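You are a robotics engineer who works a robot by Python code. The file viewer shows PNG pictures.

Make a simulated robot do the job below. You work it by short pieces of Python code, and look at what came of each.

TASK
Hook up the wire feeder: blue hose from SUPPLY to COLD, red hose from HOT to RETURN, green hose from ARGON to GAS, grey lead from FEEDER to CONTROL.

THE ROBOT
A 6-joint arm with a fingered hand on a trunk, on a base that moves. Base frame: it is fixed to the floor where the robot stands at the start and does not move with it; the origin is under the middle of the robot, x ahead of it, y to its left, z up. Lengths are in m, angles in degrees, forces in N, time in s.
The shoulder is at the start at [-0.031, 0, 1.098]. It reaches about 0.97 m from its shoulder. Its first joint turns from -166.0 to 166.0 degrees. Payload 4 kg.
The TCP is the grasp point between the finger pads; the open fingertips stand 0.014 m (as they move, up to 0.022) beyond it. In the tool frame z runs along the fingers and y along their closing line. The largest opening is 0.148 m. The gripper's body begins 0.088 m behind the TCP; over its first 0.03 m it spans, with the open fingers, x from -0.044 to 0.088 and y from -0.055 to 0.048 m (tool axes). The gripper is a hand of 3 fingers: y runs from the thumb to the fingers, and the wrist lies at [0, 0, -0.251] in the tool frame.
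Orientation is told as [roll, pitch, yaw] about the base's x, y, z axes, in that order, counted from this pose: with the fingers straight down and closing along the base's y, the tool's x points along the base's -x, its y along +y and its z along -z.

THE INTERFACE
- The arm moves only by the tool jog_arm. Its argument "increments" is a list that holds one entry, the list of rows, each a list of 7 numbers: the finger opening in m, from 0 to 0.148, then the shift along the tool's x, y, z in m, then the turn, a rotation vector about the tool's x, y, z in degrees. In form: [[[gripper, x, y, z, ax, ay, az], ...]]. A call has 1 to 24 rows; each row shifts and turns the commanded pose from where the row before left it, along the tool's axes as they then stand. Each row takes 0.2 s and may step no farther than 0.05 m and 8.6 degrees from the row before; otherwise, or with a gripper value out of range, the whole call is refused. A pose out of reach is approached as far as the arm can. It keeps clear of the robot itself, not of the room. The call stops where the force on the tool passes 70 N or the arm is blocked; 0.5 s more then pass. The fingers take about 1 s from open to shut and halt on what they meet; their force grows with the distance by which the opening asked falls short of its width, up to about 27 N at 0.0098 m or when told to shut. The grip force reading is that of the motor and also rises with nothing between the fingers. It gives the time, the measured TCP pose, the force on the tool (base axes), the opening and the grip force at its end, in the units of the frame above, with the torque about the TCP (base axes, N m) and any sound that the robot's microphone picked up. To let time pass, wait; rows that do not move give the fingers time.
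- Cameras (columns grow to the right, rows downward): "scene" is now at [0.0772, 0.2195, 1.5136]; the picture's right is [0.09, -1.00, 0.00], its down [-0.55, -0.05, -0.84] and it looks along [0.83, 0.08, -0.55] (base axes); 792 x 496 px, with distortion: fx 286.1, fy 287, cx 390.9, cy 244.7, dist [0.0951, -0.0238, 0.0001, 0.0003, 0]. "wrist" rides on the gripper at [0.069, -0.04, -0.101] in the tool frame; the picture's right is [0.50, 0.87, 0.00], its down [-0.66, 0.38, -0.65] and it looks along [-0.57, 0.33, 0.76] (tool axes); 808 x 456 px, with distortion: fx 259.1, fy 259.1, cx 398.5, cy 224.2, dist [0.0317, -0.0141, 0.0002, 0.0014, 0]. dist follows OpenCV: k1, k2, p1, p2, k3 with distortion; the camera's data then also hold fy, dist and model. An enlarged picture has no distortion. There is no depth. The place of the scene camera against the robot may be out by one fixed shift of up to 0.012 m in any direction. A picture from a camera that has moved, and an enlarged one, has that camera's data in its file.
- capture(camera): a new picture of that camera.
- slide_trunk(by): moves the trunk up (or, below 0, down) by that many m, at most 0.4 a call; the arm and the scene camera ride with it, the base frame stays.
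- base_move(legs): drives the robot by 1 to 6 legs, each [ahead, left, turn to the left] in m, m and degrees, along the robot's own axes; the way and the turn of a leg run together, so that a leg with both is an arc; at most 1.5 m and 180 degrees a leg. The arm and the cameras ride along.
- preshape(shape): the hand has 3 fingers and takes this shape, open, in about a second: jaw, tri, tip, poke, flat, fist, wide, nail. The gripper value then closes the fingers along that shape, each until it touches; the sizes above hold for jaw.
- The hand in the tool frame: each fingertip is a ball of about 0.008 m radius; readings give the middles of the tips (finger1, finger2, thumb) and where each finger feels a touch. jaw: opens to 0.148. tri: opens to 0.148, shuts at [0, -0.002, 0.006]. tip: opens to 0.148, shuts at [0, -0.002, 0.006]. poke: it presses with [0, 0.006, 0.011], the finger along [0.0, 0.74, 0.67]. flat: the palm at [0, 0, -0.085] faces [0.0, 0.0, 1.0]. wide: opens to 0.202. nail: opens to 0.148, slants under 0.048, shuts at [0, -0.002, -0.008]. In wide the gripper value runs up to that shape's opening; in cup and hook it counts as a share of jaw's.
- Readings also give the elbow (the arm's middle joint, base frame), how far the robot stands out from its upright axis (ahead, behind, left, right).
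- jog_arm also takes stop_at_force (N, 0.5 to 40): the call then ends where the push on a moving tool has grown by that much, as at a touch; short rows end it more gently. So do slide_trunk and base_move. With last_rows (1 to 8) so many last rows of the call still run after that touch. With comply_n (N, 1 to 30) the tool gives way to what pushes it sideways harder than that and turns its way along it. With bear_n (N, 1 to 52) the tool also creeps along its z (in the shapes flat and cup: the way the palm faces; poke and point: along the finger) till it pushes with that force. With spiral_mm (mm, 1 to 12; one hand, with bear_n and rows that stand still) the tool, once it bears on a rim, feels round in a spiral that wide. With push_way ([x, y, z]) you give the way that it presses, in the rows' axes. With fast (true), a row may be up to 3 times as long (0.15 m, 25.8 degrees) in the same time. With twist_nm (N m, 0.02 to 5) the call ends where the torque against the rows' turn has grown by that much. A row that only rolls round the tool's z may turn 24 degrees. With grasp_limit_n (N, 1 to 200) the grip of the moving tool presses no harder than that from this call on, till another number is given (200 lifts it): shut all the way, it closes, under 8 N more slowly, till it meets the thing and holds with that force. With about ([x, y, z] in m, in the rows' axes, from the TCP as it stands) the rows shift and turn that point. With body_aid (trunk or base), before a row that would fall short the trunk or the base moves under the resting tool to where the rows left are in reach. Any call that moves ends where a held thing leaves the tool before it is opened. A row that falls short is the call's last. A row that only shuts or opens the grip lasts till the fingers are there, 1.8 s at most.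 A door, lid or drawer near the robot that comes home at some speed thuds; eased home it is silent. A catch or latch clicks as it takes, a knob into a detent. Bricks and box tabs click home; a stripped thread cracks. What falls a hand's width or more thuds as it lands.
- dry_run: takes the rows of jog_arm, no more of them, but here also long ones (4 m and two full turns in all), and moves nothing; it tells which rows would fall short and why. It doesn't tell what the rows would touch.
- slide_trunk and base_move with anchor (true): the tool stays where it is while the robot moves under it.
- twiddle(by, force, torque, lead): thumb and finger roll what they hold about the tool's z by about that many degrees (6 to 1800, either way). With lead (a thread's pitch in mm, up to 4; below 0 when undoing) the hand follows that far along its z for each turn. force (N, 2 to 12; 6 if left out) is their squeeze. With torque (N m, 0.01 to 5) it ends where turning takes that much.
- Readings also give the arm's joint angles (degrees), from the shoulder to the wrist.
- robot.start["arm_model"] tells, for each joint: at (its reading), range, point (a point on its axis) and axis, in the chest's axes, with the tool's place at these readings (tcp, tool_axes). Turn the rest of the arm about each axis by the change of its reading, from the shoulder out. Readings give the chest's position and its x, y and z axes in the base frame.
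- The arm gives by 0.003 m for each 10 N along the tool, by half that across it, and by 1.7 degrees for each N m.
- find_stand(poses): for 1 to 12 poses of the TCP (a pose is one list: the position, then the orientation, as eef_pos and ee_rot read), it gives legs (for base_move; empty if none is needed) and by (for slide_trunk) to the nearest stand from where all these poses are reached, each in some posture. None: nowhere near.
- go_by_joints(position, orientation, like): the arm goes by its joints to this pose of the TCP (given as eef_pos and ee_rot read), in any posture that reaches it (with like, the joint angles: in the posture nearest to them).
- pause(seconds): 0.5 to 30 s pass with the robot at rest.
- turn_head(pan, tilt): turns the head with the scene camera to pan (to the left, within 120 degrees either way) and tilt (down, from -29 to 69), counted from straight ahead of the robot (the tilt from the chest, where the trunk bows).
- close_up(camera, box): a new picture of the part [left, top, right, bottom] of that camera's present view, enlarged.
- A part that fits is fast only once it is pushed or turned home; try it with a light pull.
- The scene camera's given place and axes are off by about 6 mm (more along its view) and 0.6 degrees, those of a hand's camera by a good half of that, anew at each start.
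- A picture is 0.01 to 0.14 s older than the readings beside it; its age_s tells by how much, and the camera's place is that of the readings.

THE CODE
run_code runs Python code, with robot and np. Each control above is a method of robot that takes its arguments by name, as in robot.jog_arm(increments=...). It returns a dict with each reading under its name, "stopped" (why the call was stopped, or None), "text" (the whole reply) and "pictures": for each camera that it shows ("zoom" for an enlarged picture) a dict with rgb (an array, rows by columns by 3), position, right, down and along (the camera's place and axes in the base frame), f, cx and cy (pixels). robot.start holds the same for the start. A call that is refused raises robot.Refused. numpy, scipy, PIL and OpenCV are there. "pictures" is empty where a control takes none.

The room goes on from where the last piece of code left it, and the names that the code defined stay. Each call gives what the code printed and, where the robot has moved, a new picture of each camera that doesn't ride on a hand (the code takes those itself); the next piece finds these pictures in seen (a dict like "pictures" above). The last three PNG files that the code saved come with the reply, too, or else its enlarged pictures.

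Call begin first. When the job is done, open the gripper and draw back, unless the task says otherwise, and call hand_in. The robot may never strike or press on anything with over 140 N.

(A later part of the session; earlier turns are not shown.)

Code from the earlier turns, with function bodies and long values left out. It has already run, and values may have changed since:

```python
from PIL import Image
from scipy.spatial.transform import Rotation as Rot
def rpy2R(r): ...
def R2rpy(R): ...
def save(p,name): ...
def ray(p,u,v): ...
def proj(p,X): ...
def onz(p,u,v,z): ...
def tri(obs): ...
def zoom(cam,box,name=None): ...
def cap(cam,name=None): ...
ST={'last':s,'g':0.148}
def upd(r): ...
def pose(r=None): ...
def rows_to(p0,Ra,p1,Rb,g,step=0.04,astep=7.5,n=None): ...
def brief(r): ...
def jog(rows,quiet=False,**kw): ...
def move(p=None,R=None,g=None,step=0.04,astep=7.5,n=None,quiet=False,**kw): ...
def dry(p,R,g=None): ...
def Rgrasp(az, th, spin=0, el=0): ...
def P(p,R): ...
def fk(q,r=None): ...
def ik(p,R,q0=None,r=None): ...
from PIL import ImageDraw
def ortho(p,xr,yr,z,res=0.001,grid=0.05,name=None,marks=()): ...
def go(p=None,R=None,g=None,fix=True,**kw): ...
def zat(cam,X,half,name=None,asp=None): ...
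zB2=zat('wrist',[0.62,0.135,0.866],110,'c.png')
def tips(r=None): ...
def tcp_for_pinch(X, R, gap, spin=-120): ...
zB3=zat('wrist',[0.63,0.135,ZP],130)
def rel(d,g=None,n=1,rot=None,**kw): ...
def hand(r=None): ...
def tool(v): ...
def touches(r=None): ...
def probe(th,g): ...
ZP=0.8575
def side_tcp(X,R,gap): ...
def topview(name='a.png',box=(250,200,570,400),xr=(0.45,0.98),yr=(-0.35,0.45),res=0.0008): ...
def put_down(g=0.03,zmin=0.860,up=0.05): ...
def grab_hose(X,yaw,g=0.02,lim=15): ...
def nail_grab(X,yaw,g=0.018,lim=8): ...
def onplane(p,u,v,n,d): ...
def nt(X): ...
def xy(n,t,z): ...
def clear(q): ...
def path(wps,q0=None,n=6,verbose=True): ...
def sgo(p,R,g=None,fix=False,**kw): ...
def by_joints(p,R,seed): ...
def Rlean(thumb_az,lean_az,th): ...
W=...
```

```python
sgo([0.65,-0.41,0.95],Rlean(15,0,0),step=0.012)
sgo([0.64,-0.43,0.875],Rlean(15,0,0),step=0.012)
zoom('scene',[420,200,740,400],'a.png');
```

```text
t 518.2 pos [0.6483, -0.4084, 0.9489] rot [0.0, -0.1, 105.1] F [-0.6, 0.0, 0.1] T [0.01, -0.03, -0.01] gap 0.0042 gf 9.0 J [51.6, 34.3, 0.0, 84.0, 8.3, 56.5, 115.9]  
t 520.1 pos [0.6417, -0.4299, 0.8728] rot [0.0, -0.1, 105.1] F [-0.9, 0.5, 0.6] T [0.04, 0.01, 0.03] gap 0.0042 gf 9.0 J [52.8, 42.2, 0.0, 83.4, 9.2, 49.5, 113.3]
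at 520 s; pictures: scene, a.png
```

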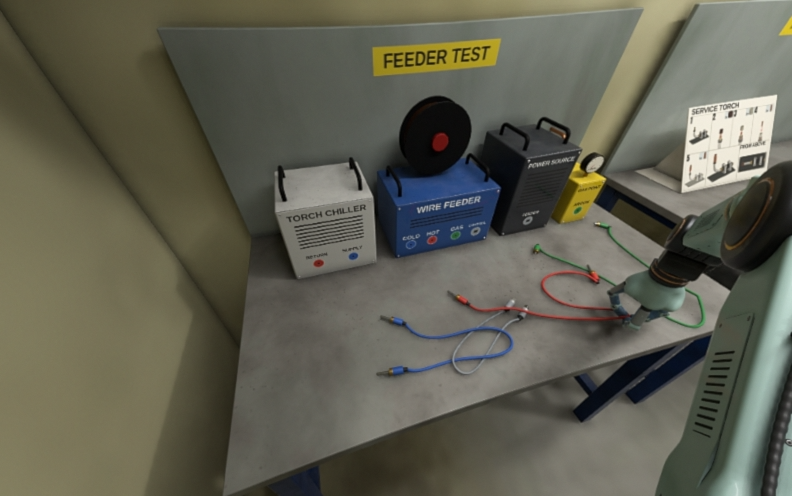

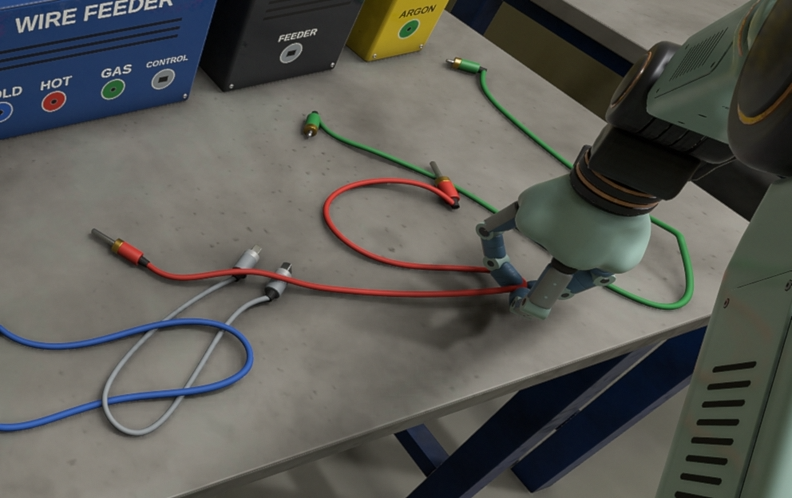

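```python
put_down(0.03,0.848,0.07)
upd(robot.preshape(shape='jaw'));ST['g']=0.148
jog([[0.05,0,0,0,0,0,0]]*3,quiet=True)
zoom('scene',[360,200,740,420],'b.png')
path([([0.68,-0.2,1.02],Rgrasp(90,0,0)),([0.72,0.13,0.95],Rgrasp(160,0,0))])
```

```text
t 522.1 pos [0.6412, -0.4302, 0.8504] rot [0.0, 0.0, 105.1] F [0.1, 0.7, 0.2] T [-0.01, 0.01, 0.01] gap 0.0042 gf 9.1 J [52.5, 44.3, 0.0, 83.7, 9.6, 47.0, 113.0]  
t 524.6 pos [0.6408, -0.4302, 0.9204] rot [0.0, 0.0, 105.1] F [0.1, -0.4, 0.8] T [0.03, 0.01, -0.01] gap 0.0298 gf 0.0 J [53.4, 38.1, 0.0, 82.7, 8.7, 54.2, 113.5]  
[ 0.68 -0.2   1.02] [ 31.  15. 101.   5.  57.  63.] err 0.000 min|J6| 53 clear 0.152 
[0.72 0.13 0.95] [-10.  22. 100.  -2.  49.  38.] err 0.000 min|J6| 49 clear 0.160
at 529 s; pictures: scene, b.png
```

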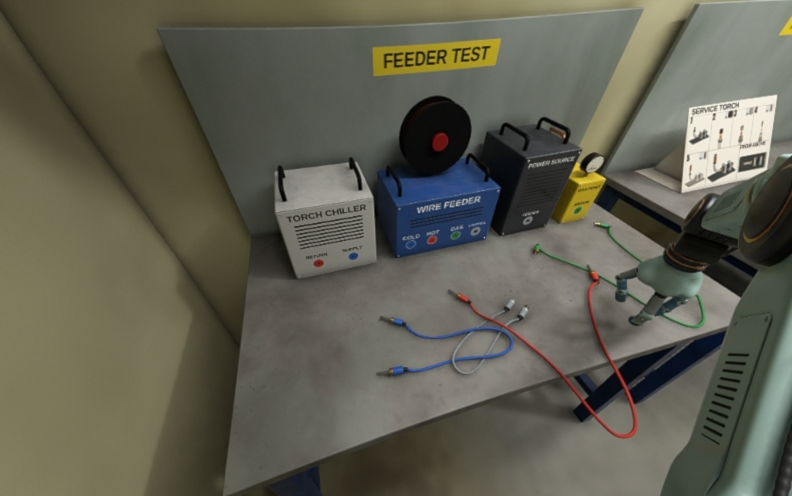

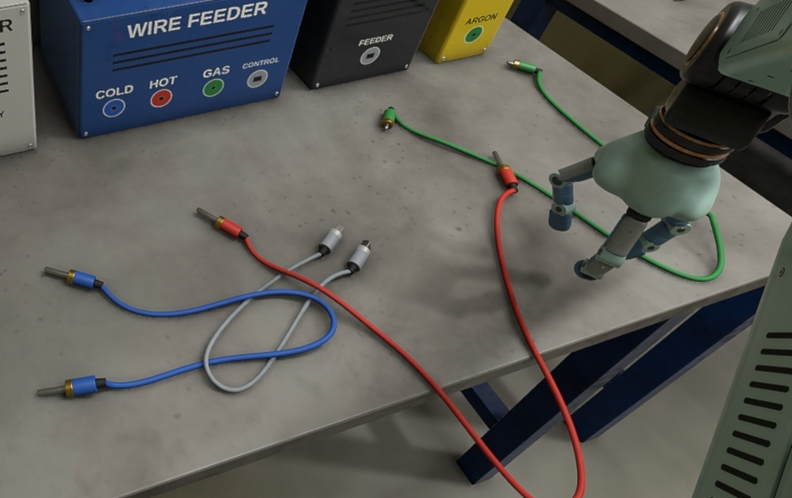

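```python
a0=cap('scene')['rgb'].astype(float)
sgo([0.68,-0.2,1.02],Rgrasp(90,0,0),0.05)
sgo([0.72,0.12,0.94],Rgrasp(160,0,0),0.05)
zw=zat('wrist',[0.73,0.125,ZP],130,'w.png')
ortho(zw,(0.68,0.78),(0.07,0.19),ZP,0.0002,0.01,'a.png',marks=tips());
```

```text
t 531.4 pos [0.6824, -0.1995, 1.0209] rot [-0.1, -0.4, -179.6] F [0.6, 0.0, 0.6] T [-0.01, 0.01, 0.02] gap 0.0508 gf 0.0 J [31.2, 15.3, 0.0, 100.0, 5.4, 57.6, 62.6]  
t 533.8 pos [0.7196, 0.1183, 0.9399] rot [0.0, -0.1, -110.3] F [-0.3, 0.5, -0.2] T [-0.03, 0.0, 0.02] gap 0.0508 gf 0.0 J [-8.5, 22.9, 0.0, 101.3, -2.0, 47.1, 37.0]
at 534 s; pictures: scene, w.png, a.png
```

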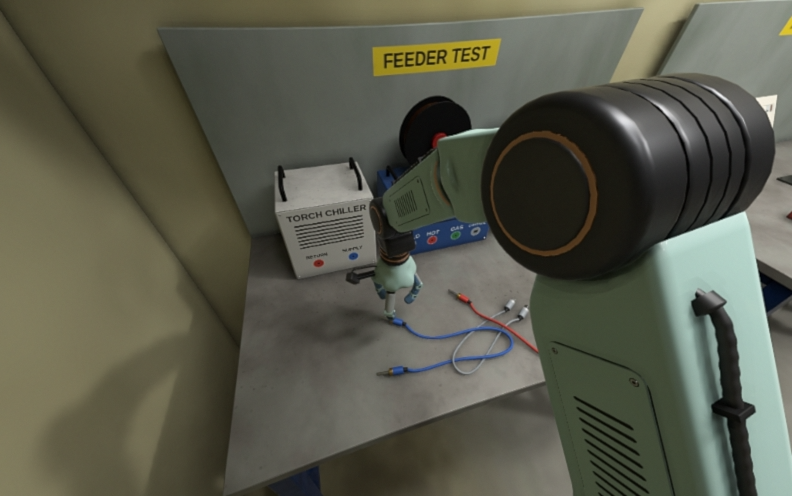

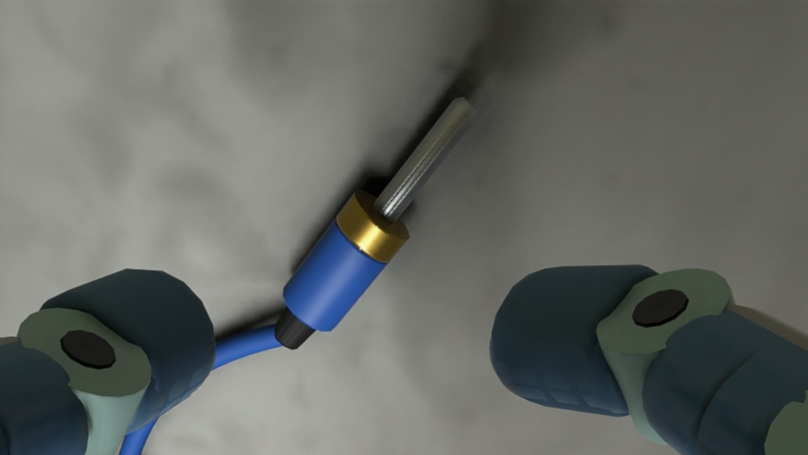

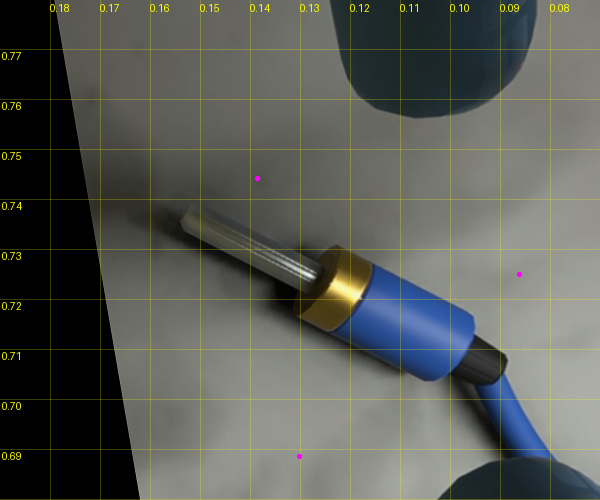

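```python
def vgrasp(front,az,d=0.017,lim=12,g=0.028):
    a=np.array([np.cos(np.radians(az)),np.sin(np.radians(az)),0])
    C=np.array([front[0],front[1],0.8585])-d*a
    R=Rgrasp(az+90,0,0);T=side_tcp(C,R,g)
    sgo(T+[0,0,0.022],R,g,fix=True)
    r=move(T+[0,0,-0.005],R,g,step=0.003,stop_at_force=3,quiet=True);r=rel([0,0,-0.0008]);print(tips())
    r=jog([[0.0,0,0,0,0,0,0]]*6,grasp_limit_n=lim);hand()
    return r
vgrasp((0.7237,0.126),62.7,0.018)
rel([0,0,0.015],0.0,n=3);hand()
zw=zoom('wrist',[300,110,510,260],'w.png')
```

```text
t 535.5 pos [0.7203, 0.1074, 0.8874] rot [-0.1, -0.2, -117.0] F [-0.1, -0.3, 0.3] T [-0.04, -0.01, -0.03] gap 0.0276 gf 0.2 J [-7.1, 27.7, 0.0, 103.0, -1.9, 40.7, 42.3]  
t 538.7 pos [0.7209, 0.109, 0.8649] rot [-0.3, -0.1, -117.1] F [-1.3, 1.2, 5.0] T [0.04, 0.1, 0.0] gap 0.0282 gf 0.1 J [-7.0, 30.3, 0.0, 103.1, -1.7, 38.0, 42.2]  
[[0.7391 0.1203 0.8583]
 [0.7216 0.0868 0.859 ]
 [0.7013 0.1187 0.8587]]
t 540.0 pos [0.7202, 0.1086, 0.8646] rot [-0.3, -0.1, -117.1] F [-1.5, 0.2, 3.7] T [0.0, 0.08, 0.0] gap 0.0192 gf 12.3 J [-7.1, 30.2, 0.0, 103.2, -1.7, 38.0, 42.3]  
tips [[0.0072, 0.0077, 0.0027], [-0.0103, 0.0091, 0.0039], [-0.0004, -0.018, 0.0063]] touch ['touch: [[0.0063, 0.0017, 0.0046], [-0.0085, 0.0037, 0.0052], [0.0005, -0.0134, 0.008]]']
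t 541.0 pos [0.72, 0.1102, 0.8796] rot [0.0, -0.1, -117.1] F [0.1, 0.0, 0.1] T [0.01, 0.02, 0.0] gap 0.0179 gf 8.6 J [-7.2, 28.6, 0.0, 103.3, -1.8, 39.4, 42.4]  
tips [[0.0072, 0.0077, 0.0027], [-0.0103, 0.0091, 0.0039], [-0.0004, -0.018, 0.0063]] touch ['touch: [[0.0055, 0.0029, 0.0038], [-0.0082, 0.0034, 0.0049], [0.0006, -0.0129, 0.0058]]']
at 541 s; pictures: scene, w.png
```

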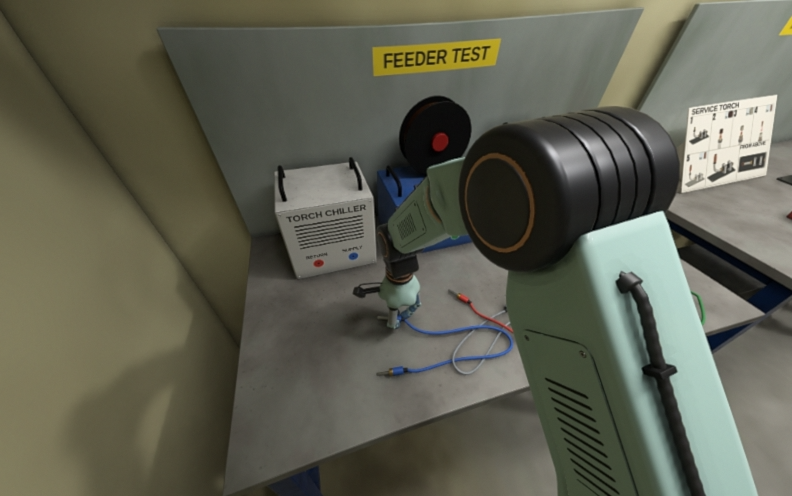

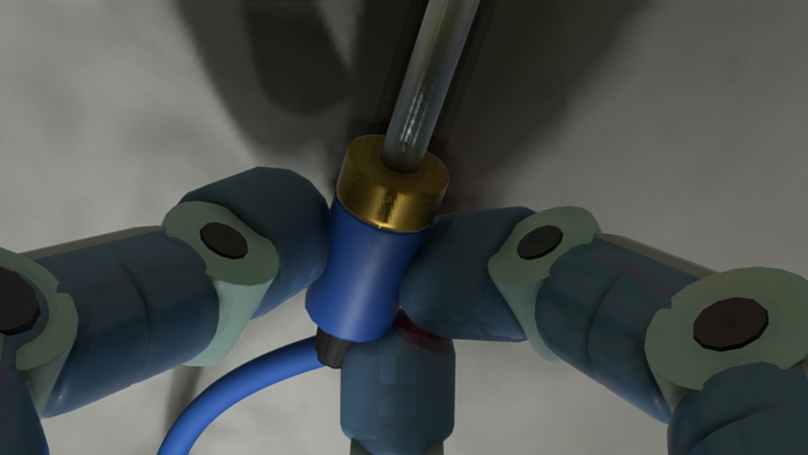

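```python
def Rside(az,th,roll=0):
    a=np.array([np.cos(np.radians(az)),np.sin(np.radians(az)),0])
    # th: wrist leans back; roll: wrist leans to the thumb's (left) side
    return Rot.from_rotvec(-a*np.radians(roll)).as_matrix()@Rlean(az+90,az,th)
W=[([0.74,0.10,1.03],Rside(45,10)),([0.77,0.08,1.25],Rside(20,35)),([0.79,0.06,1.40],Rside(10,55)),([0.80,0.06,1.50],Rside(7,68))]
if path(W):
    for i,(p,R) in enumerate(W[:3]):
        r=move(p,R,step=0.012,quiet=True)
        if r['stopped']: print(r['stopped']);break
        if i==1: zoom('scene',[340,230,600,400],'a.png')
    hand();zoom('scene',[340,230,600,400],'b.png')
```

```text
[0.74 0.1  1.03] [ -3.  13. 101.   7.  50.  51.] err 0.000 min|J6| 41 clear 0.120 
[0.77 0.08 1.25] [ 1. -5. 95. 11. 48. 71.] err 0.000 min|J6| 48 clear 0.161 
[0.79 0.06 1.4 ] [  1. -12.  87.   6.  41.  83.] err 0.000 min|J6| 41 clear 0.232 
[0.8  0.06 1.5 ] [ -1. -12.  79.  -1.  36.  91.] err 0.000 min|J6| 36 clear 0.284 
tips [[0.007, 0.007, 0.003], [-0.0103, 0.0091, 0.0039], [-0.0004, -0.018, 0.0063]] touch ['touch: [[0.0048, 0.0024, 0.0044], [-0.0082, 0.0035, 0.005], [0.0005, -0.0137, 0.0074]]']
at 554 s; pictures: scene, a.png, b.png
```

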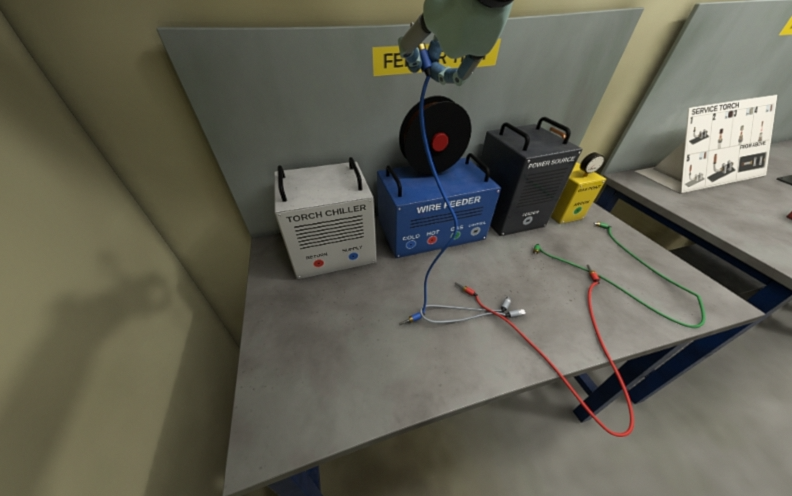

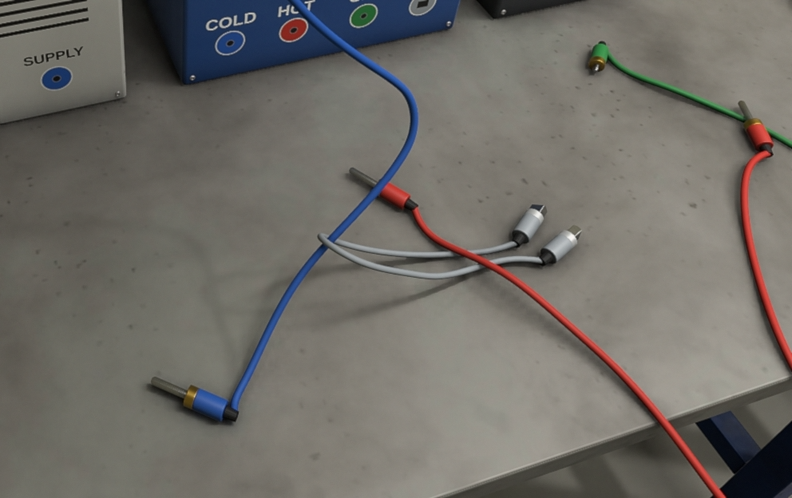

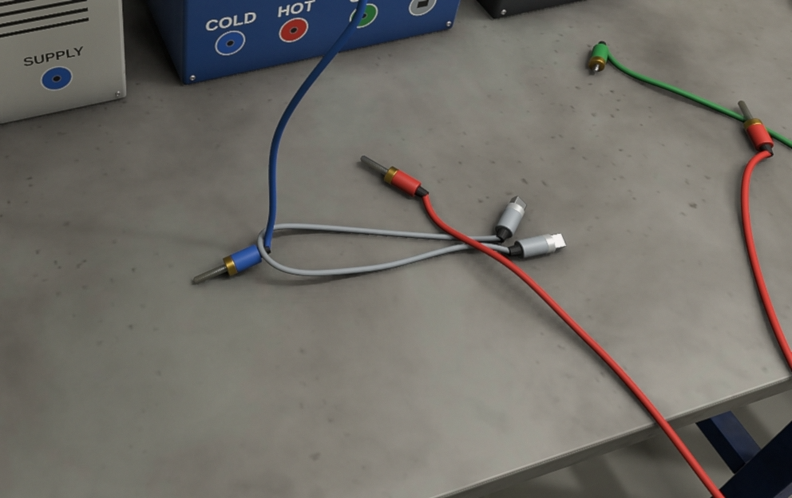

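```python
sgo([0.76,-0.02,1.46],Rside(7,62),step=0.008)
zoom('scene',[380,260,550,370],'a.png')
sgo([0.75,-0.03,1.53],Rside(7,68),step=0.008);hand()
zoom('scene',[380,260,550,370],'b.png');
```

```text
t 556.8 pos [0.7615, -0.02, 1.4582] rot [0.0, 61.9, -173.0] F [0.7, 0.2, -0.3] T [0.05, 0.02, -0.03] gap 0.0175 gf 11.8 J [17.6, -17.0, 0.0, 87.7, 25.4, 42.4, 64.6]  
t 560.8 pos [0.749, -0.0314, 1.5308] rot [-0.6, 68.0, -173.2] F [0.1, -0.1, -0.3] T [-0.01, 0.02, 0.0] gap 0.0175 gf 11.8 J [22.6, -17.1, 0.0, 79.4, 31.6, 46.5, 61.7]  
tips [[0.0071, 0.0072, 0.0025], [-0.0096, 0.0082, 0.0038], [-0.0004, -0.018, 0.0063]] touch ['touch: [[0.0053, 0.0012, 0.0049], [-0.0073, 0.0041, 0.0044], [0.0008, -0.0126, 0.0069]]']
at 562 s; pictures: scene, a.png, b.png
```

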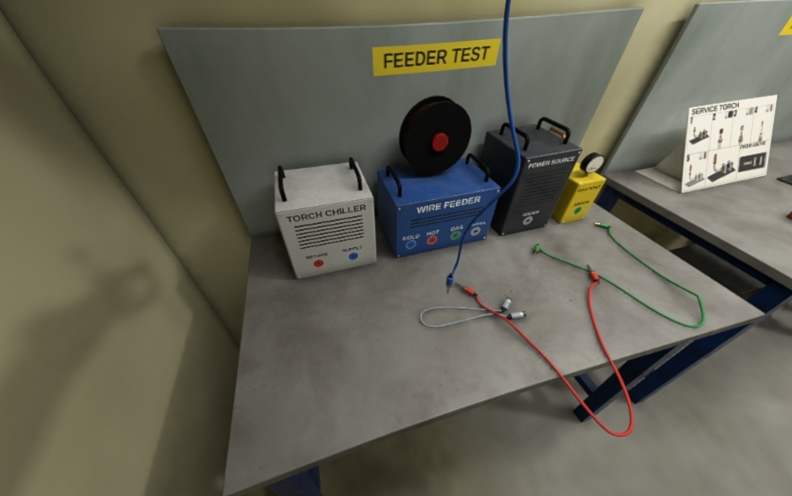

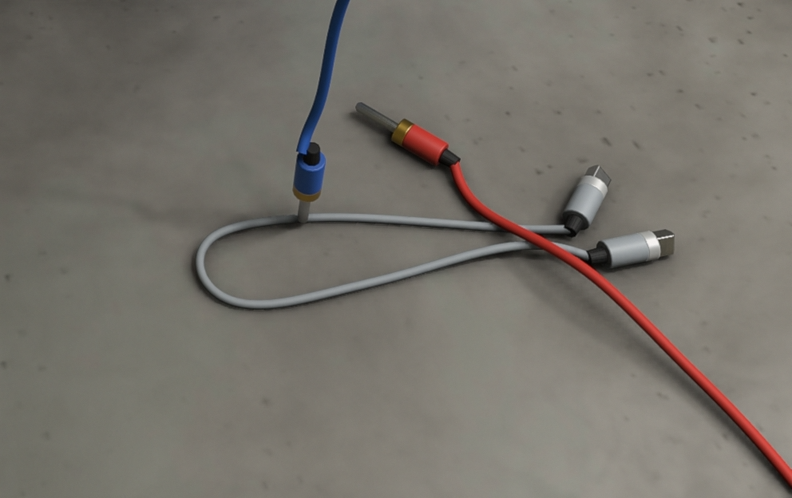

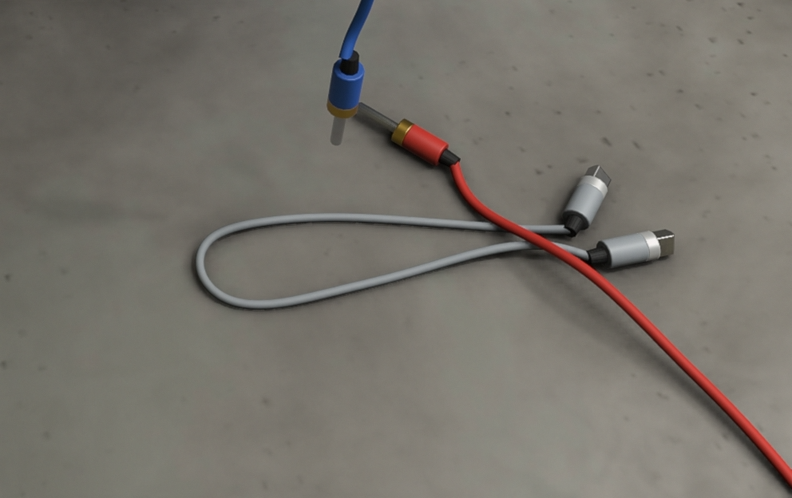

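```python
W=[([0.85,0.10,1.50],Rside(7,68)),([0.83,0.13,1.43],Rside(7,62)),([0.72,0.18,1.30],Rside(7,45)),([0.68,0.22,1.15],Rside(7,25)),([0.72,0.22,1.0],Rside(7,10)),([0.80,0.2,0.90],Rside(7,0))]
if path(W):
    for i,(p,R) in enumerate(W[:4]):
        r=move(p,R,step=0.012,quiet=True)
        if r['stopped']: print(r['stopped']);break
        if i in(1,2): zoom('scene',[260,200,520,400],'ab'[i-1]+'.png')
    hand();cap('wrist','w.png')
```

```text
[0.85 0.1  1.5 ] [ -6.  -3.  69. -10.  38.  99.] err 0.000 min|J6| 38 clear 0.282 
[0.83 0.13 1.43] [-12.  -5.  80. -19.  36. 109.] err 0.000 min|J6| 36 clear 0.261 
[0.72 0.18 1.3 ] [-26. -12. 100. -29.  45. 127.] err 0.000 min|J6| 38 clear 0.267 
[0.68 0.22 1.15] [-29.  -2. 106. -21.  48. 128.] err 0.000 min|J6| 46 clear 0.241 
[0.72 0.22 1.  ] [-21.  18. 100.  -9.  45. 116.] err 0.000 min|J6| 45 clear 0.119 
[0.8 0.2 0.9] [-14.  40.  77.  -3.  55. 105.] err 0.000 min|J6| 46 clear 0.023 
tips [[0.007, 0.0072, 0.0033], [-0.0086, 0.0079, 0.0032], [-0.0002, -0.0181, 0.0059]] touch ['touch: [[0.0047, 0.0018, 0.003], [-0.0058, 0.0036, 0.005], [0.0013, -0.0123, 0.0068]]']
at 580 s; pictures: scene, a.png, b.png, w.png
```

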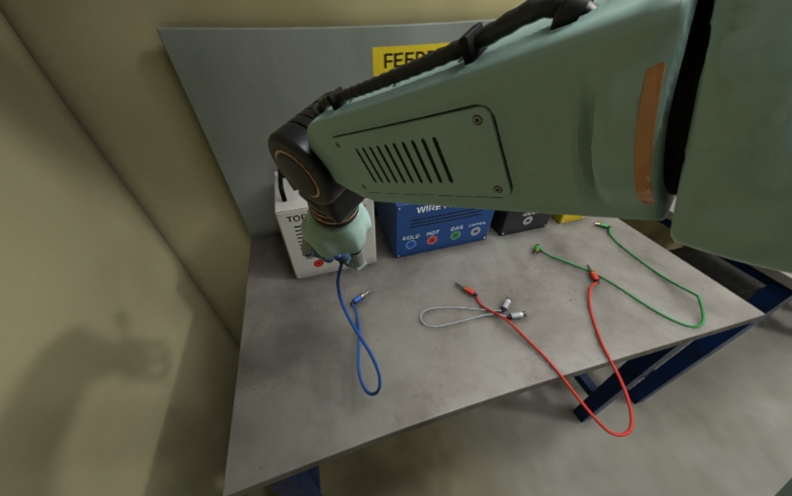

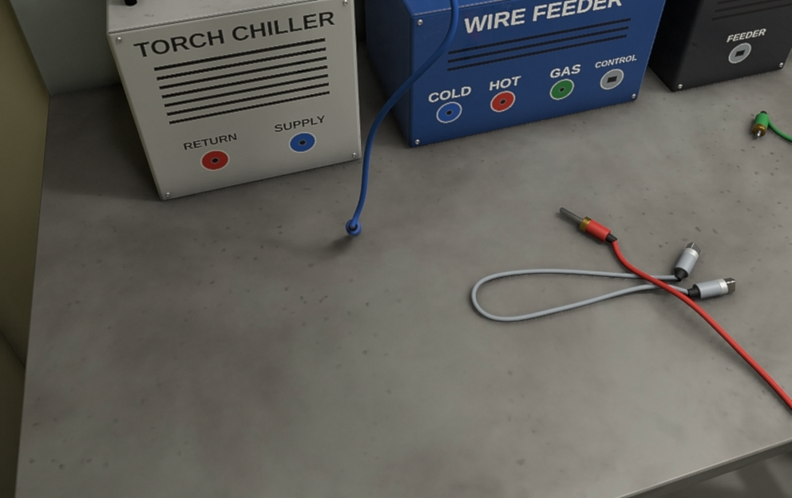

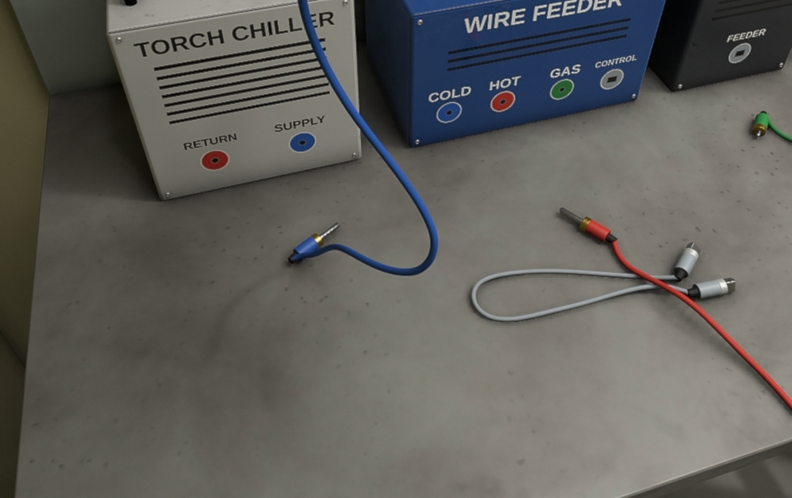

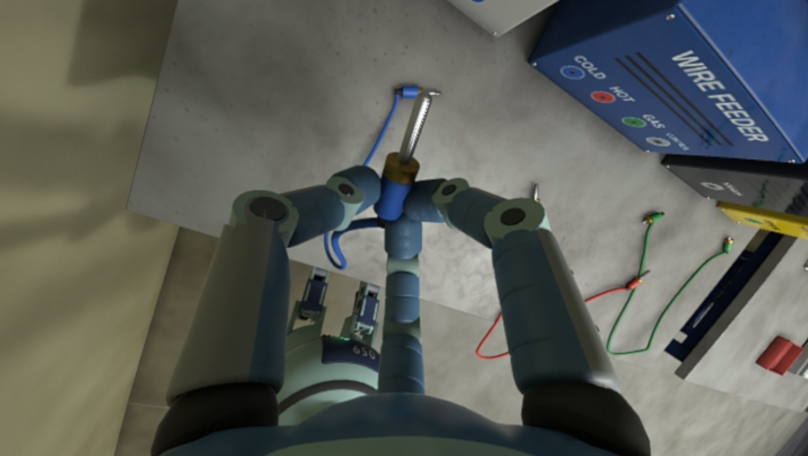

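```python
W=[([0.72,0.27,1.02],Rside(5,10)),([0.77,0.29,0.90],Rside(0,0))]
if path(W):
    for i,(p,R) in enumerate(W):
        r=move(p,R,step=0.012,quiet=True)
    hand();cap('wrist','w.png')
path([([0.77,0.29,0.866],Rside(0,0)),([0.77,0.29,0.866],Rside(0,20,8)),([0.77,0.29,0.866],Rside(0,45,15)),([0.86,0.197,0.91],Rside(7,45,15)),([0.895,0.2,0.91],Rside(7,45,15))])
```

```text
[0.72 0.27 1.02] [-26.  20.  92. -11.  51. 124.] err 0.000 min|J6| 48 clear 0.112 
[0.77 0.29 0.9 ] [-23.  42.  74.  -4.  56. 122.] err 0.000 min|J6| 51 clear 0.037 
tips [[0.007, 0.0072, 0.0033], [-0.0086, 0.0079, 0.0032], [-0.0002, -0.0181, 0.0059]] touch ['touch: [[0.0048, 0.0027, 0.0037], [-0.006, 0.0036, 0.0047], [0.0002, -0.0126, 0.0068]]']
[0.77  0.29  0.866] [-23.  44.  74.  -4.  53. 122.] err 0.000 min|J6| 53 clear 0.037 
[0.77  0.29  0.866] [-30.  39.  90. -38.  37. 154.] err 0.000 min|J6| 37 clear 0.043 
[0.77  0.29  0.866] [-36.  41. 103. -94.  43. 208.] err 0.000 min|J6| 35 clear 0.047 LIMIT
[0.86  0.197 0.91 ] [ -21.   34.  103. -106.   28.  201.] err 0.000 min|J6| 28 clear 0.054 LIMIT
[0.895 0.2   0.91 ] [ -19.   38.   96. -100.   26.  192.] err 0.000 min|J6| 26 clear 0.024 LIMIT
at 587 s; pictures: scene, w.png
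```

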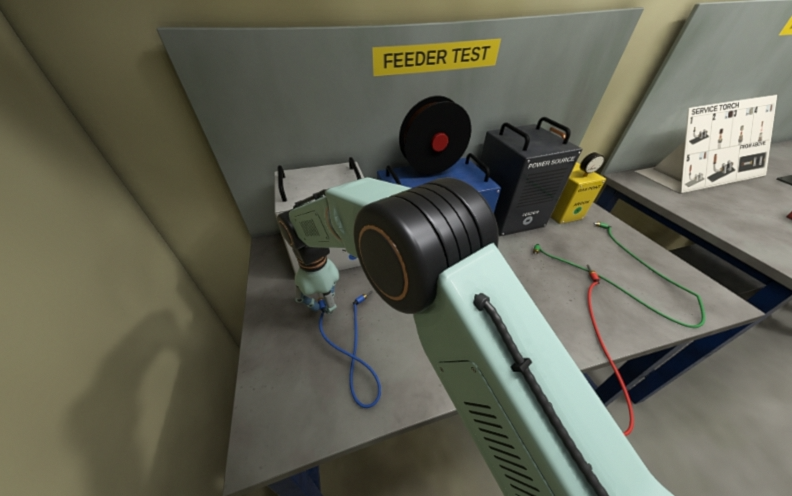

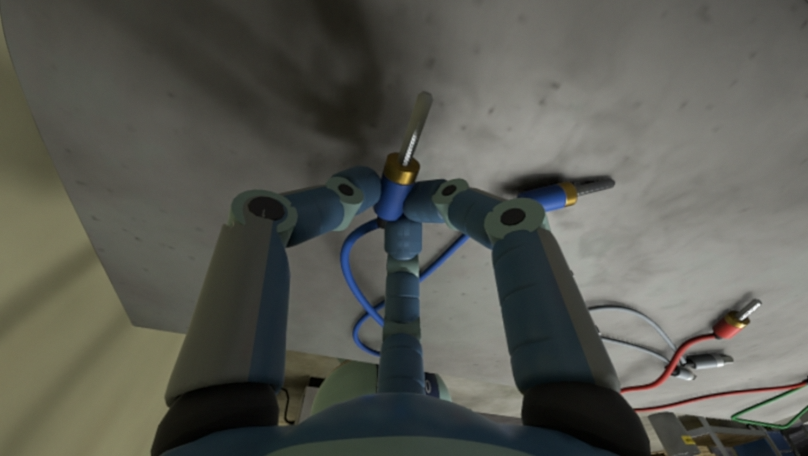

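```python
def fake(dn=0,dt=0,dz=0):
    r=dict(ST['last']);r['chest position']=list(np.array(r['chest position'])+xy(dn,dt,dz));return r
def scan(wps,dn,dt,dz,q0=None):
    r=fake(dn,dt,dz);q=np.array(ST['last']['joint angles'] if q0 is None else q0,float);out=[];em=0;mn=99;p0=None
    for p1,Rb in wps:
        p1=np.array(p1,float)
        if p0 is None: q,e=ik(p1,Rb,q,r);em=e
        else:
            rv=Rot.from_matrix(Ra.T@Rb).as_rotvec()
            for k in range(1,5):
                q,e=ik(p0+(p1-p0)*k/4,Ra@Rot.from_rotvec(rv*k/4).as_matrix(),q,r);em=max(em,e);mn=min(mn,abs(q[5]))
        out.append(np.round(q[[3,4,5,6]]).astype(int).tolist());p0,Ra=p1,Rb
    print((dn,dt,dz),out,'err %.3f minJ6 %.0f'%(em,mn))
WP=[([0.77,0.29,0.866],Rside(7,0)),([0.77,0.29,0.866],Rside(7,45,15)),([0.895,0.2,0.91],Rside(7,45,15))]
for dn,dt,dz in [(0,0,0),(0,0,-0.12),(0,0,-0.22),(-0.1,0,-0.12),(-0.1,0.05,-0.2),(0,0.1,-0.2)]: scan(WP,dn,dt,dz)
```

```text
(0, 0, 0) [[74, -4, 53, 115], [107, -104, 39, 211], [96, -100, 26, 192]] err 0.000 minJ6 26
(0, 0, -0.12) [[70, -4, 66, 114], [107, -85, 39, 188], [94, -72, 28, 161]] err 0.000 minJ6 28
(0, 0, -0.22) [[59, -4, 80, 114], [103, -69, 43, 168], [87, -52, 35, 139]] err 0.000 minJ6 35
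(-0.1, 0, -0.12) [[12, -3, 94, 109], [-63, -34, 90, 100], [-43, -24, 79, 94]] err 0.008 minJ6 79
(-0.1, 0.05, -0.2) [[12, -3, 100, 105], [90, -65, 35, 156], [65, -38, 35, 120]] err 0.025 minJ6 33
(0, 0.1, -0.2) [[72, -2, 73, 104], [114, -78, 32, 173], [94, -50, 23, 132]] err 0.000 minJ6 23
at 587 s; pictures: none, as the robot has not moved
```

```python
for k in range(2):
    r=upd(robot.slide_trunk(by=-0.1,anchor=True));brief(r);print(r['chest position'],r['chest axes'],r['trunk travel left (down, up)'],r['stands out'],r['elbow'])
    if r['stopped']: break
hand()
path([([0.77,0.28,0.866],Rside(10,0)),([0.77,0.28,0.866],Rside(10,45,15)),([0.86,0.197,0.91],Rside(7,45,15)),([0.895,0.2,0.91],Rside(7,45,15))])
```

```text
t 588.8 pos [0.77, 0.2879, 0.899] rot [-0.3, 0.4, 179.9] F [0.1, -0.5, 0.0] T [0.03, 0.04, 0.01] gap 0.0178 gf 8.6 J [-23.5, 33.8, 0.0, 67.4, -4.7, 68.0, 121.7]  
[0.1927, -0.0174, 1.0063] [[0.9736, 0.1164, -0.1966], [-0.1187, 0.9929, 0.0], [0.1952, 0.0233, 0.9805]] [-0.15, 0.167] [0.64, 0.316, 0.353, 0.26] [0.4805, 0.1159, 1.2416]
t 590.9 pos [0.7695, 0.2881, 0.8988] rot [-0.3, 0.4, 179.9] F [-0.2, -0.5, 0.6] T [0.0, -0.01, 0.03] gap 0.0159 gf 8.3 J [-25.7, 25.5, 0.0, 60.9, -5.8, 80.8, 122.9]  
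[0.2097, -0.0152, 0.9006] [[0.9648, 0.1153, -0.2363], [-0.1187, 0.9929, 0.0], [0.2347, 0.028, 0.9717]] [-0.05, 0.267] [0.639, 0.314, 0.353, 0.26] [0.477, 0.1026, 1.1657]
tips [[0.0059, 0.0065, 0.0031], [-0.0088, 0.0093, 0.0043], [-0.0003, -0.017, 0.0068]] touch ['touch: [[0.0052, 0.0021, 0.0047], [-0.0063, 0.0042, 0.0055], [0.0011, -0.013, 0.0073]]']
[0.77  0.28  0.866] [-25.  26.  66.  -6.  76. 112.] err 0.000 min|J6| 76 clear 0.039 
[0.77  0.28  0.866] [-38.  11. 108. -76.  41. 173.] err 0.000 min|J6| 41 clear 0.047 LIMIT
[0.86  0.197 0.91 ] [-24.  10.  98. -63.  35. 151.] err 0.000 min|J6| 35 clear 0.054 
[0.895 0.2   0.91 ] [-22.  15.  90. -59.  35. 145.] err 0.000 min|J6| 35 clear 0.024
at 591 s; pictures: scene
```

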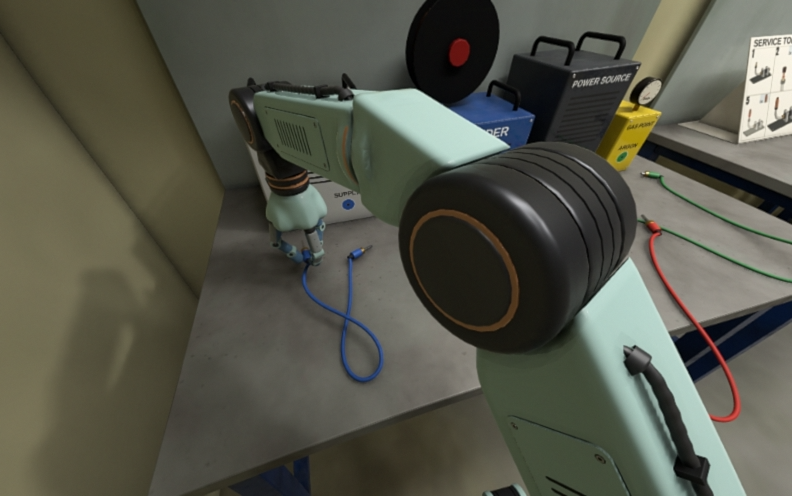

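```python
PV=np.array([0,-0.005,0.0075])
def press(f=3.5,maxd=0.012,step=0.002):
    p,R=pose();r=move(p+[0,0,-maxd],R,step=step,stop_at_force=f,quiet=True);return r
def pivot(P0,az,seq,lim=4):
    for th,ro in seq:
        R=Rside(az,th,ro);p,Rc=pose();z=(p+Rc@PV)[2]
        move(np.array([P0[0],P0[1],z+0.0025])-R@PV,R,astep=5,quiet=True,grasp_limit_n=lim)
        r=press()
        p,Rc=pose();print(th,ro,'pivot z %.4f'%(p+Rc@PV)[2],'F',r['ft_force'],'gf',r['gripper_force'],r['fingertips'],r['stopped'] and r['stopped'][:40])
        if r['finger_gap']<0.005: break
P0=(0.785,0.285)
R=Rside(20,0);sgo(np.array([*P0,0.866])-R@PV,R,step=0.012)
path([(np.array([*P0,0.86])-Rside(20,42,9)@PV,Rside(20,42,9))])
pivot(P0,20,[(0,0),(12,0),(24,3)])
zw=zoom('wrist',[300,80,520,260],'a.png');hand()
pivot(P0,20,[(33,6),(42,9)])
zw=zoom('wrist',[300,80,520,260],'w.png');hand()
zat('scene',pose()[0],45,'b.png');
```

```text
t 591.8 pos [0.7864, 0.2817, 0.8711] rot [0.1, -0.5, -160.1] F [-0.5, 0.0, -0.8] T [-0.01, 0.03, 0.0] gap 0.0154 gf 7.6 J [-24.0, 28.6, 0.0, 59.7, -5.6, 79.6, 101.4]  
[0.782 0.279 0.866] [-31.   8. 108. -66.  26. 157.] err 0.000 min|J6| 26 clear 0.051 
0 0 pivot z 0.8584 F [0.2, 0.4, 0.7] gf 3.3 [[0.008, 0.0082, 0.0029], [-0.0101, 0.0098, 0.0042], [-0.0003, -0.017, 0.0068]] stopped in row 7: the force on the tool 
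12 0 pivot z 0.8594 F [-0.7, 0.8, 0.8] gf 3.3 [[0.0075, 0.0077, 0.0028], [-0.0101, 0.0098, 0.0042], [-0.0003, -0.017, 0.0068]] stopped in row 3: the force on the tool 
24 3 pivot z 0.8596 F [-0.4, 0.4, 1.5] gf 3.9 [[0.0078, 0.0077, 0.0037], [-0.01, 0.0082, 0.0047], [0.0007, -0.0163, 0.0064]] stopped in row 4: the force on the tool 
tips [[0.0078, 0.0077, 0.0037], [-0.01, 0.0082, 0.0047], [0.0007, -0.0163, 0.0064]] touch ['touch: [[0.0069, 0.0027, 0.01], [-0.0081, 0.0024, 0.0048], [-0.0005, -0.0126, 0.0088]]']
33 6 pivot z 0.8600 F [0.7, -0.2, 0.3] gf 4.3 [[0.0068, 0.0083, 0.0034], [-0.0091, 0.009, 0.006], [0.0007, -0.0163, 0.0064]] stopped in row 5: the force on the tool 
42 9 pivot z 0.8625 F [-0.4, -0.6, 2.2] gf 3.8 [[0.0072, 0.0071, 0.0034], [-0.0079, 0.0086, 0.004], [-0.0003, -0.0153, 0.0063]] stopped in row 3: the force on the tool 
tips [[0.0072, 0.0071, 0.0034], [-0.0079, 0.0086, 0.004], [-0.0003, -0.0153, 0.0063]] touch ['touch: [[0.0054, 0.0016, 0.0109], [-0.0076, 0.004, 0.0057], [-0.0018, -0.0101, 0.008]]']
at 603 s; pictures: scene, a.png, w.png, b.png
```

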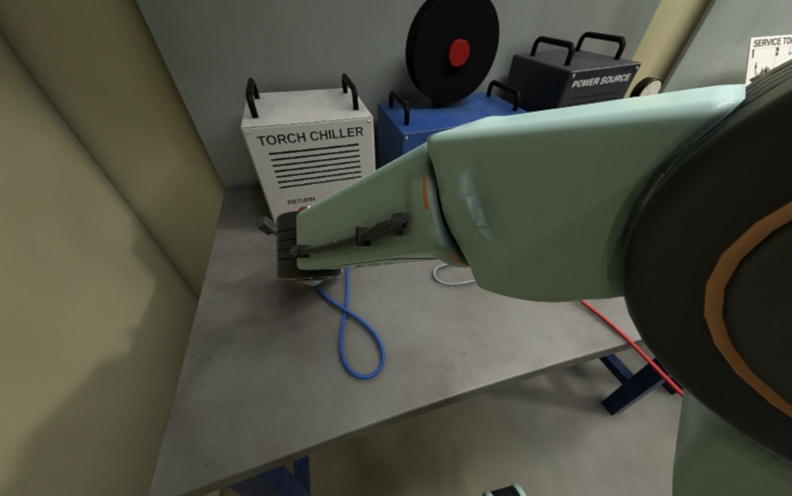

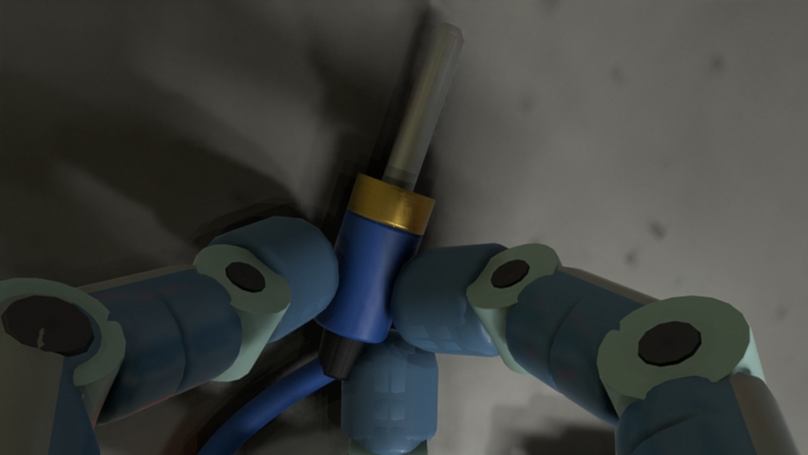

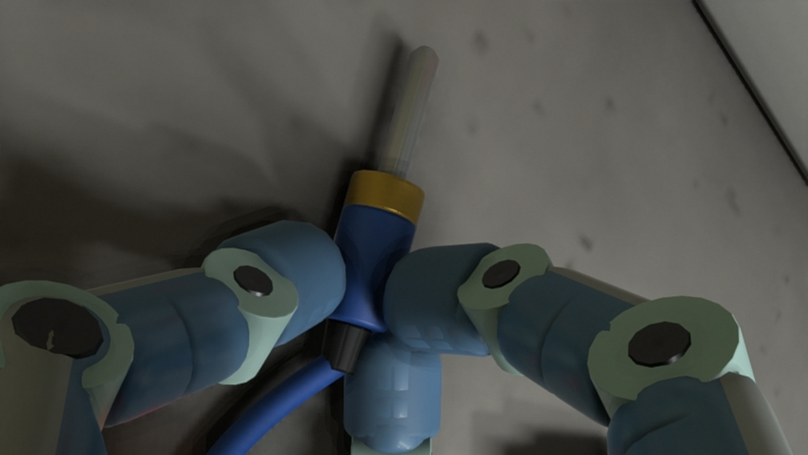

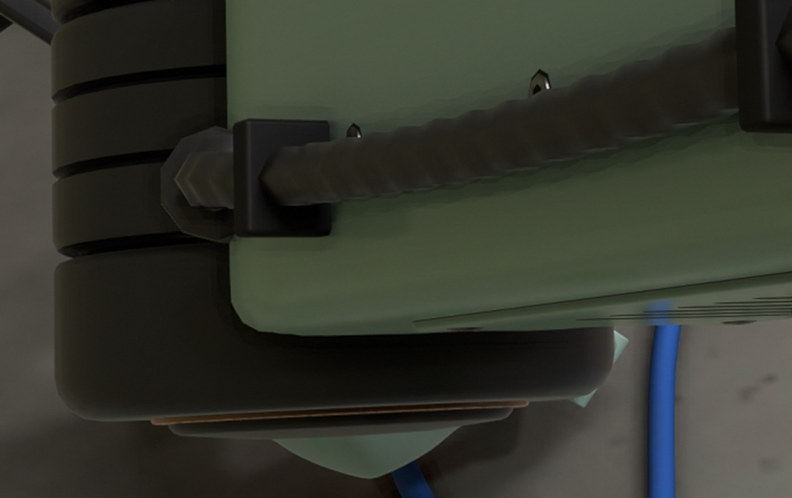

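```python
r=jog([[0.0,0,0,0,0,0,0]]*8,grasp_limit_n=14);hand()
rel([0,0,0.03],n=6);hand()
from scipy.optimize import minimize
from scipy.ndimage import gaussian_filter, map_coordinates
def pproj(p,X):
    D=X-p['position'];z=D@p['along'];return np.stack([p['f']*(D@p['right'])/z+p['cx'],p.get('fy',p['f'])*(D@p['down'])/z+p['cy']],-1)
def intool(p,r=None):
    pp,RR=pose(r);q=dict(p);q['position']=RR.T@(p['position']-pp)
    for k in('right','down','along'): q[k]=RR.T@p[k]
    return q
RB,RC,LC,LB=0.00775,0.0079,0.007,0.0305
def model_curves(p,c,a,nose=(0.0028,0.0286),body_to=-0.012):
    v=p['position']-c;w=v-(v@a)*a;dist=np.linalg.norm(w);w=w/dist;s_=np.cross(a,w);C=[]
    def side(rad,s0,s1,n):
        k=rad/dist
        for sg in(1,-1): C.append(c+np.linspace(s0,s1,n)[:,None]*a+rad*(sg*np.sqrt(1-k*k)*s_+k*w))
    def rim(rad,s0,a0,a1,n):
        t=np.radians(np.linspace(a0,a1,n))[:,None];C.append(c+s0*a+rad*(np.cos(t)*w+np.sin(t)*s_))
    side(RC,-0.001,-LC+0.001,5);side(RB,-LC-0.001,body_to,5);rim(RC,-LC,-70,70,14);rim(RC,0,-75,75,14)
    if nose:
        rn,ln=nose;side(rn,min(0.006,ln*0.5),ln-rn,12 if ln>0.02 else 3)
        cc=c+(ln-rn)*a;vv=p['position']-cc;vv/=np.linalg.norm(vv);e=a-(a@vv)*vv;e/=np.linalg.norm(e);t=np.radians(np.linspace(-60,60,7))[:,None]
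        C.append(cc+rn*(np.cos(t)*e+np.sin(t)*s_))
    return C
def fit_plug(p,c0,a0,nose=(0.0028,0.0286),name=None,body_to=-0.012,sig=(5,2.5,1.3),tries=6):
    img=np.sqrt(p['rgb'].astype(float));a0=np.array(a0,float)/np.linalg.norm(a0);e1=np.cross(a0,p['along']);e1/=np.linalg.norm(e1);e2=np.cross(a0,e1)
    def unpack(x):
        a=a0+x[3]*0.04*e1+x[4]*0.04*e2;return np.array(c0)+x[:3]*0.001,a/np.linalg.norm(a)
    x=np.zeros(5);rng=np.random.default_rng(0)
    for sg in sig:
        G=[[gaussian_filter(img[...,k],sg,order=o) for o in((0,1),(1,0))] for k in range(3)]
        def cost(x):
            c,a=unpack(x);U=[];N=[]
            for cv in model_curves(p,c,a,nose,body_to):
                u=pproj(p,cv);t=np.gradient(u,axis=0);t/=np.linalg.norm(t,axis=1)[:,None]+1e-9;U.append(u);N.append(np.stack([-t[:,1],t[:,0]],1))
            U=np.vstack(U);N=np.vstack(N);co=[U[:,1],U[:,0]]
            g=sum((map_coordinates(G[k][0],co,order=1)*N[:,0]+map_coordinates(G[k][1],co,order=1)*N[:,1])**2 for k in range(3))
            return -np.mean(g**0.25)
        best=None
        for k in range(tries if sg==sig[0] else 2):
            x0=x+(rng.normal(size=5)*0.8 if k else 0)
            o=minimize(cost,x0,method='Nelder-Mead',options=dict(initial_simplex=np.vstack([x0,x0+np.eye(5)*sg*0.25]),xatol=0.01,fatol=1e-5,maxfev=700))
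            if best is None or o.fun<best.fun: best=o
        x=best.x
    c,a=unpack(x)
    if name:
        im=Image.fromarray(p['rgb']);dr=ImageDraw.Draw(im)
        for cv in model_curves(p,c,a,nose,body_to):
            for u in pproj(p,cv): dr.ellipse([u[0]-1,u[1]-1,u[0]+1,u[1]+1],fill=(255,0,255))
        im.save(name)
    return c,a,best.fun
zw=zoom('wrist',[320,85,500,225],'w.png')
```

```text
t 605.0 pos [0.7825, 0.2791, 0.8688] rot [12.1, 41.3, -152.1] F [0.0, -0.3, 1.2] T [0.01, -0.02, -0.01] gap 0.0136 gf 9.9 J [-31.1, 7.6, 0.0, 108.2, -65.6, 25.8, 155.7]  
tips [[0.0055, 0.008, 0.0031], [-0.0079, 0.0086, 0.004], [0.0005, -0.0152, 0.0068]] touch ['touch: [[0.0027, 0.0042, 0.0092], [-0.0057, 0.0036, 0.0084], [-0.0008, -0.01, 0.0079]]']
t 606.5 pos [0.7813, 0.2786, 0.8983] rot [12.1, 41.3, -152.0] F [-0.1, 0.5, -0.3] T [0.0, -0.01, 0.01] gap 0.0129 gf 10.0 J [-31.6, 5.4, 0.0, 106.0, -58.0, 28.3, 147.3]  
tips [[0.0055, 0.007, 0.0032], [-0.0082, 0.0086, 0.004], [0.0005, -0.0152, 0.0068]] touch ['touch: [[0.0027, 0.004, 0.0098], [-0.0061, 0.0042, 0.0083], [-0.0016, -0.0097, 0.0083]]']
at 607 s; pictures: scene, w.png
```

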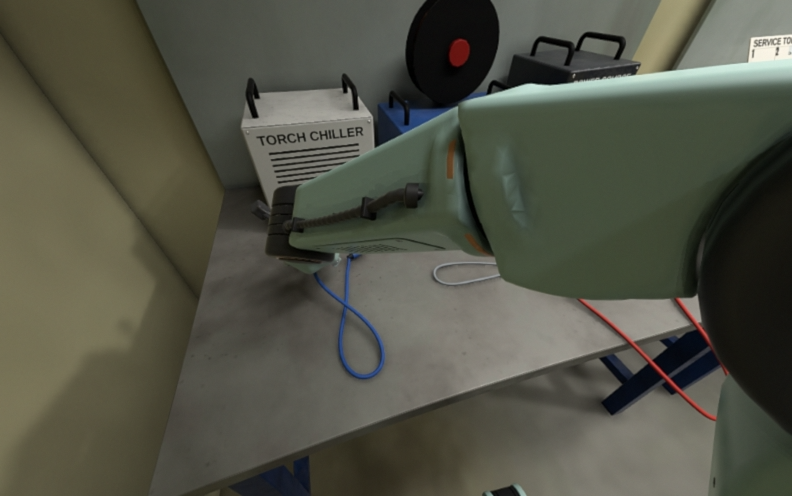

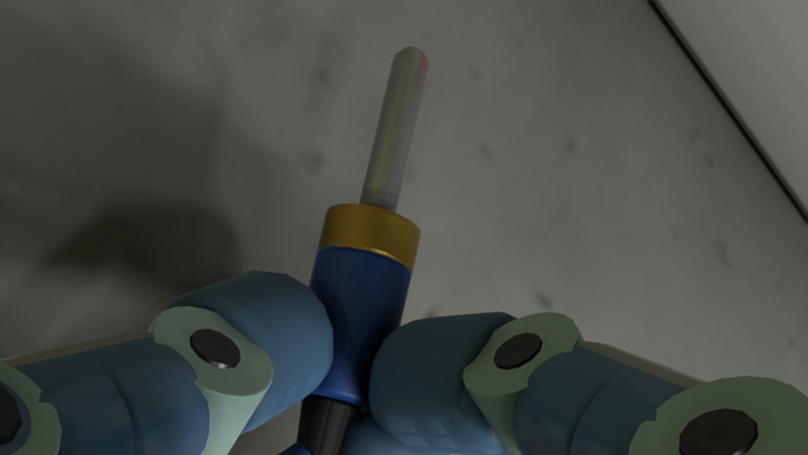

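```python
for pz in (zB2,zB3):
    c,a,f=fit_plug(pz,[0.6095,0.1535,ZP],[0.2,0.98,0],name='a.png',body_to=-0.026);print(c,a,f)
pt=intool(zw)
def init_from(p,uv_front,uv_tip,width,L):
    dist=p['f']*2*RC/width;o,r=ray(p,*uv_front);c=o+r*dist/(r@p['along'])
    o,r2=ray(p,*uv_tip);b=(c-o)@r2;h=np.sqrt(max(0,L*L-((c-o)@(c-o)-b*b)));t=o+r2*(b+h)
    return c,(t-c)/np.linalg.norm(t-c)
c0,a0=init_from(pt,(375,216),(412,55),93,0.027);print(c0,a0)
c,a,f=fit_plug(pt,c0,a0,name='b.png');print(c,a,f,'lean',np.degrees(np.arcsin(a[2])))
pp,RR=pose();print(pp+RR@c,RR@a)
```

```text
[0.6115 0.1562 0.8521] [ 0.2201  0.9752 -0.0211] -0.7807921032499012
[0.6108 0.1539 0.8567] [ 0.2287  0.9731 -0.0284] -0.7944324357441329
[ 0.014  -0.0069  0.0365] [ 0.8017 -0.202   0.5626]
[ 0.0158 -0.0083  0.0299] [ 0.746  -0.1752  0.6425] -0.9299645919985078 lean 39.974764157040404
[0.809  0.2955 0.8855] [ 0.8651  0.5015 -0.0071]
at 607 s; pictures: a.png, b.png
```

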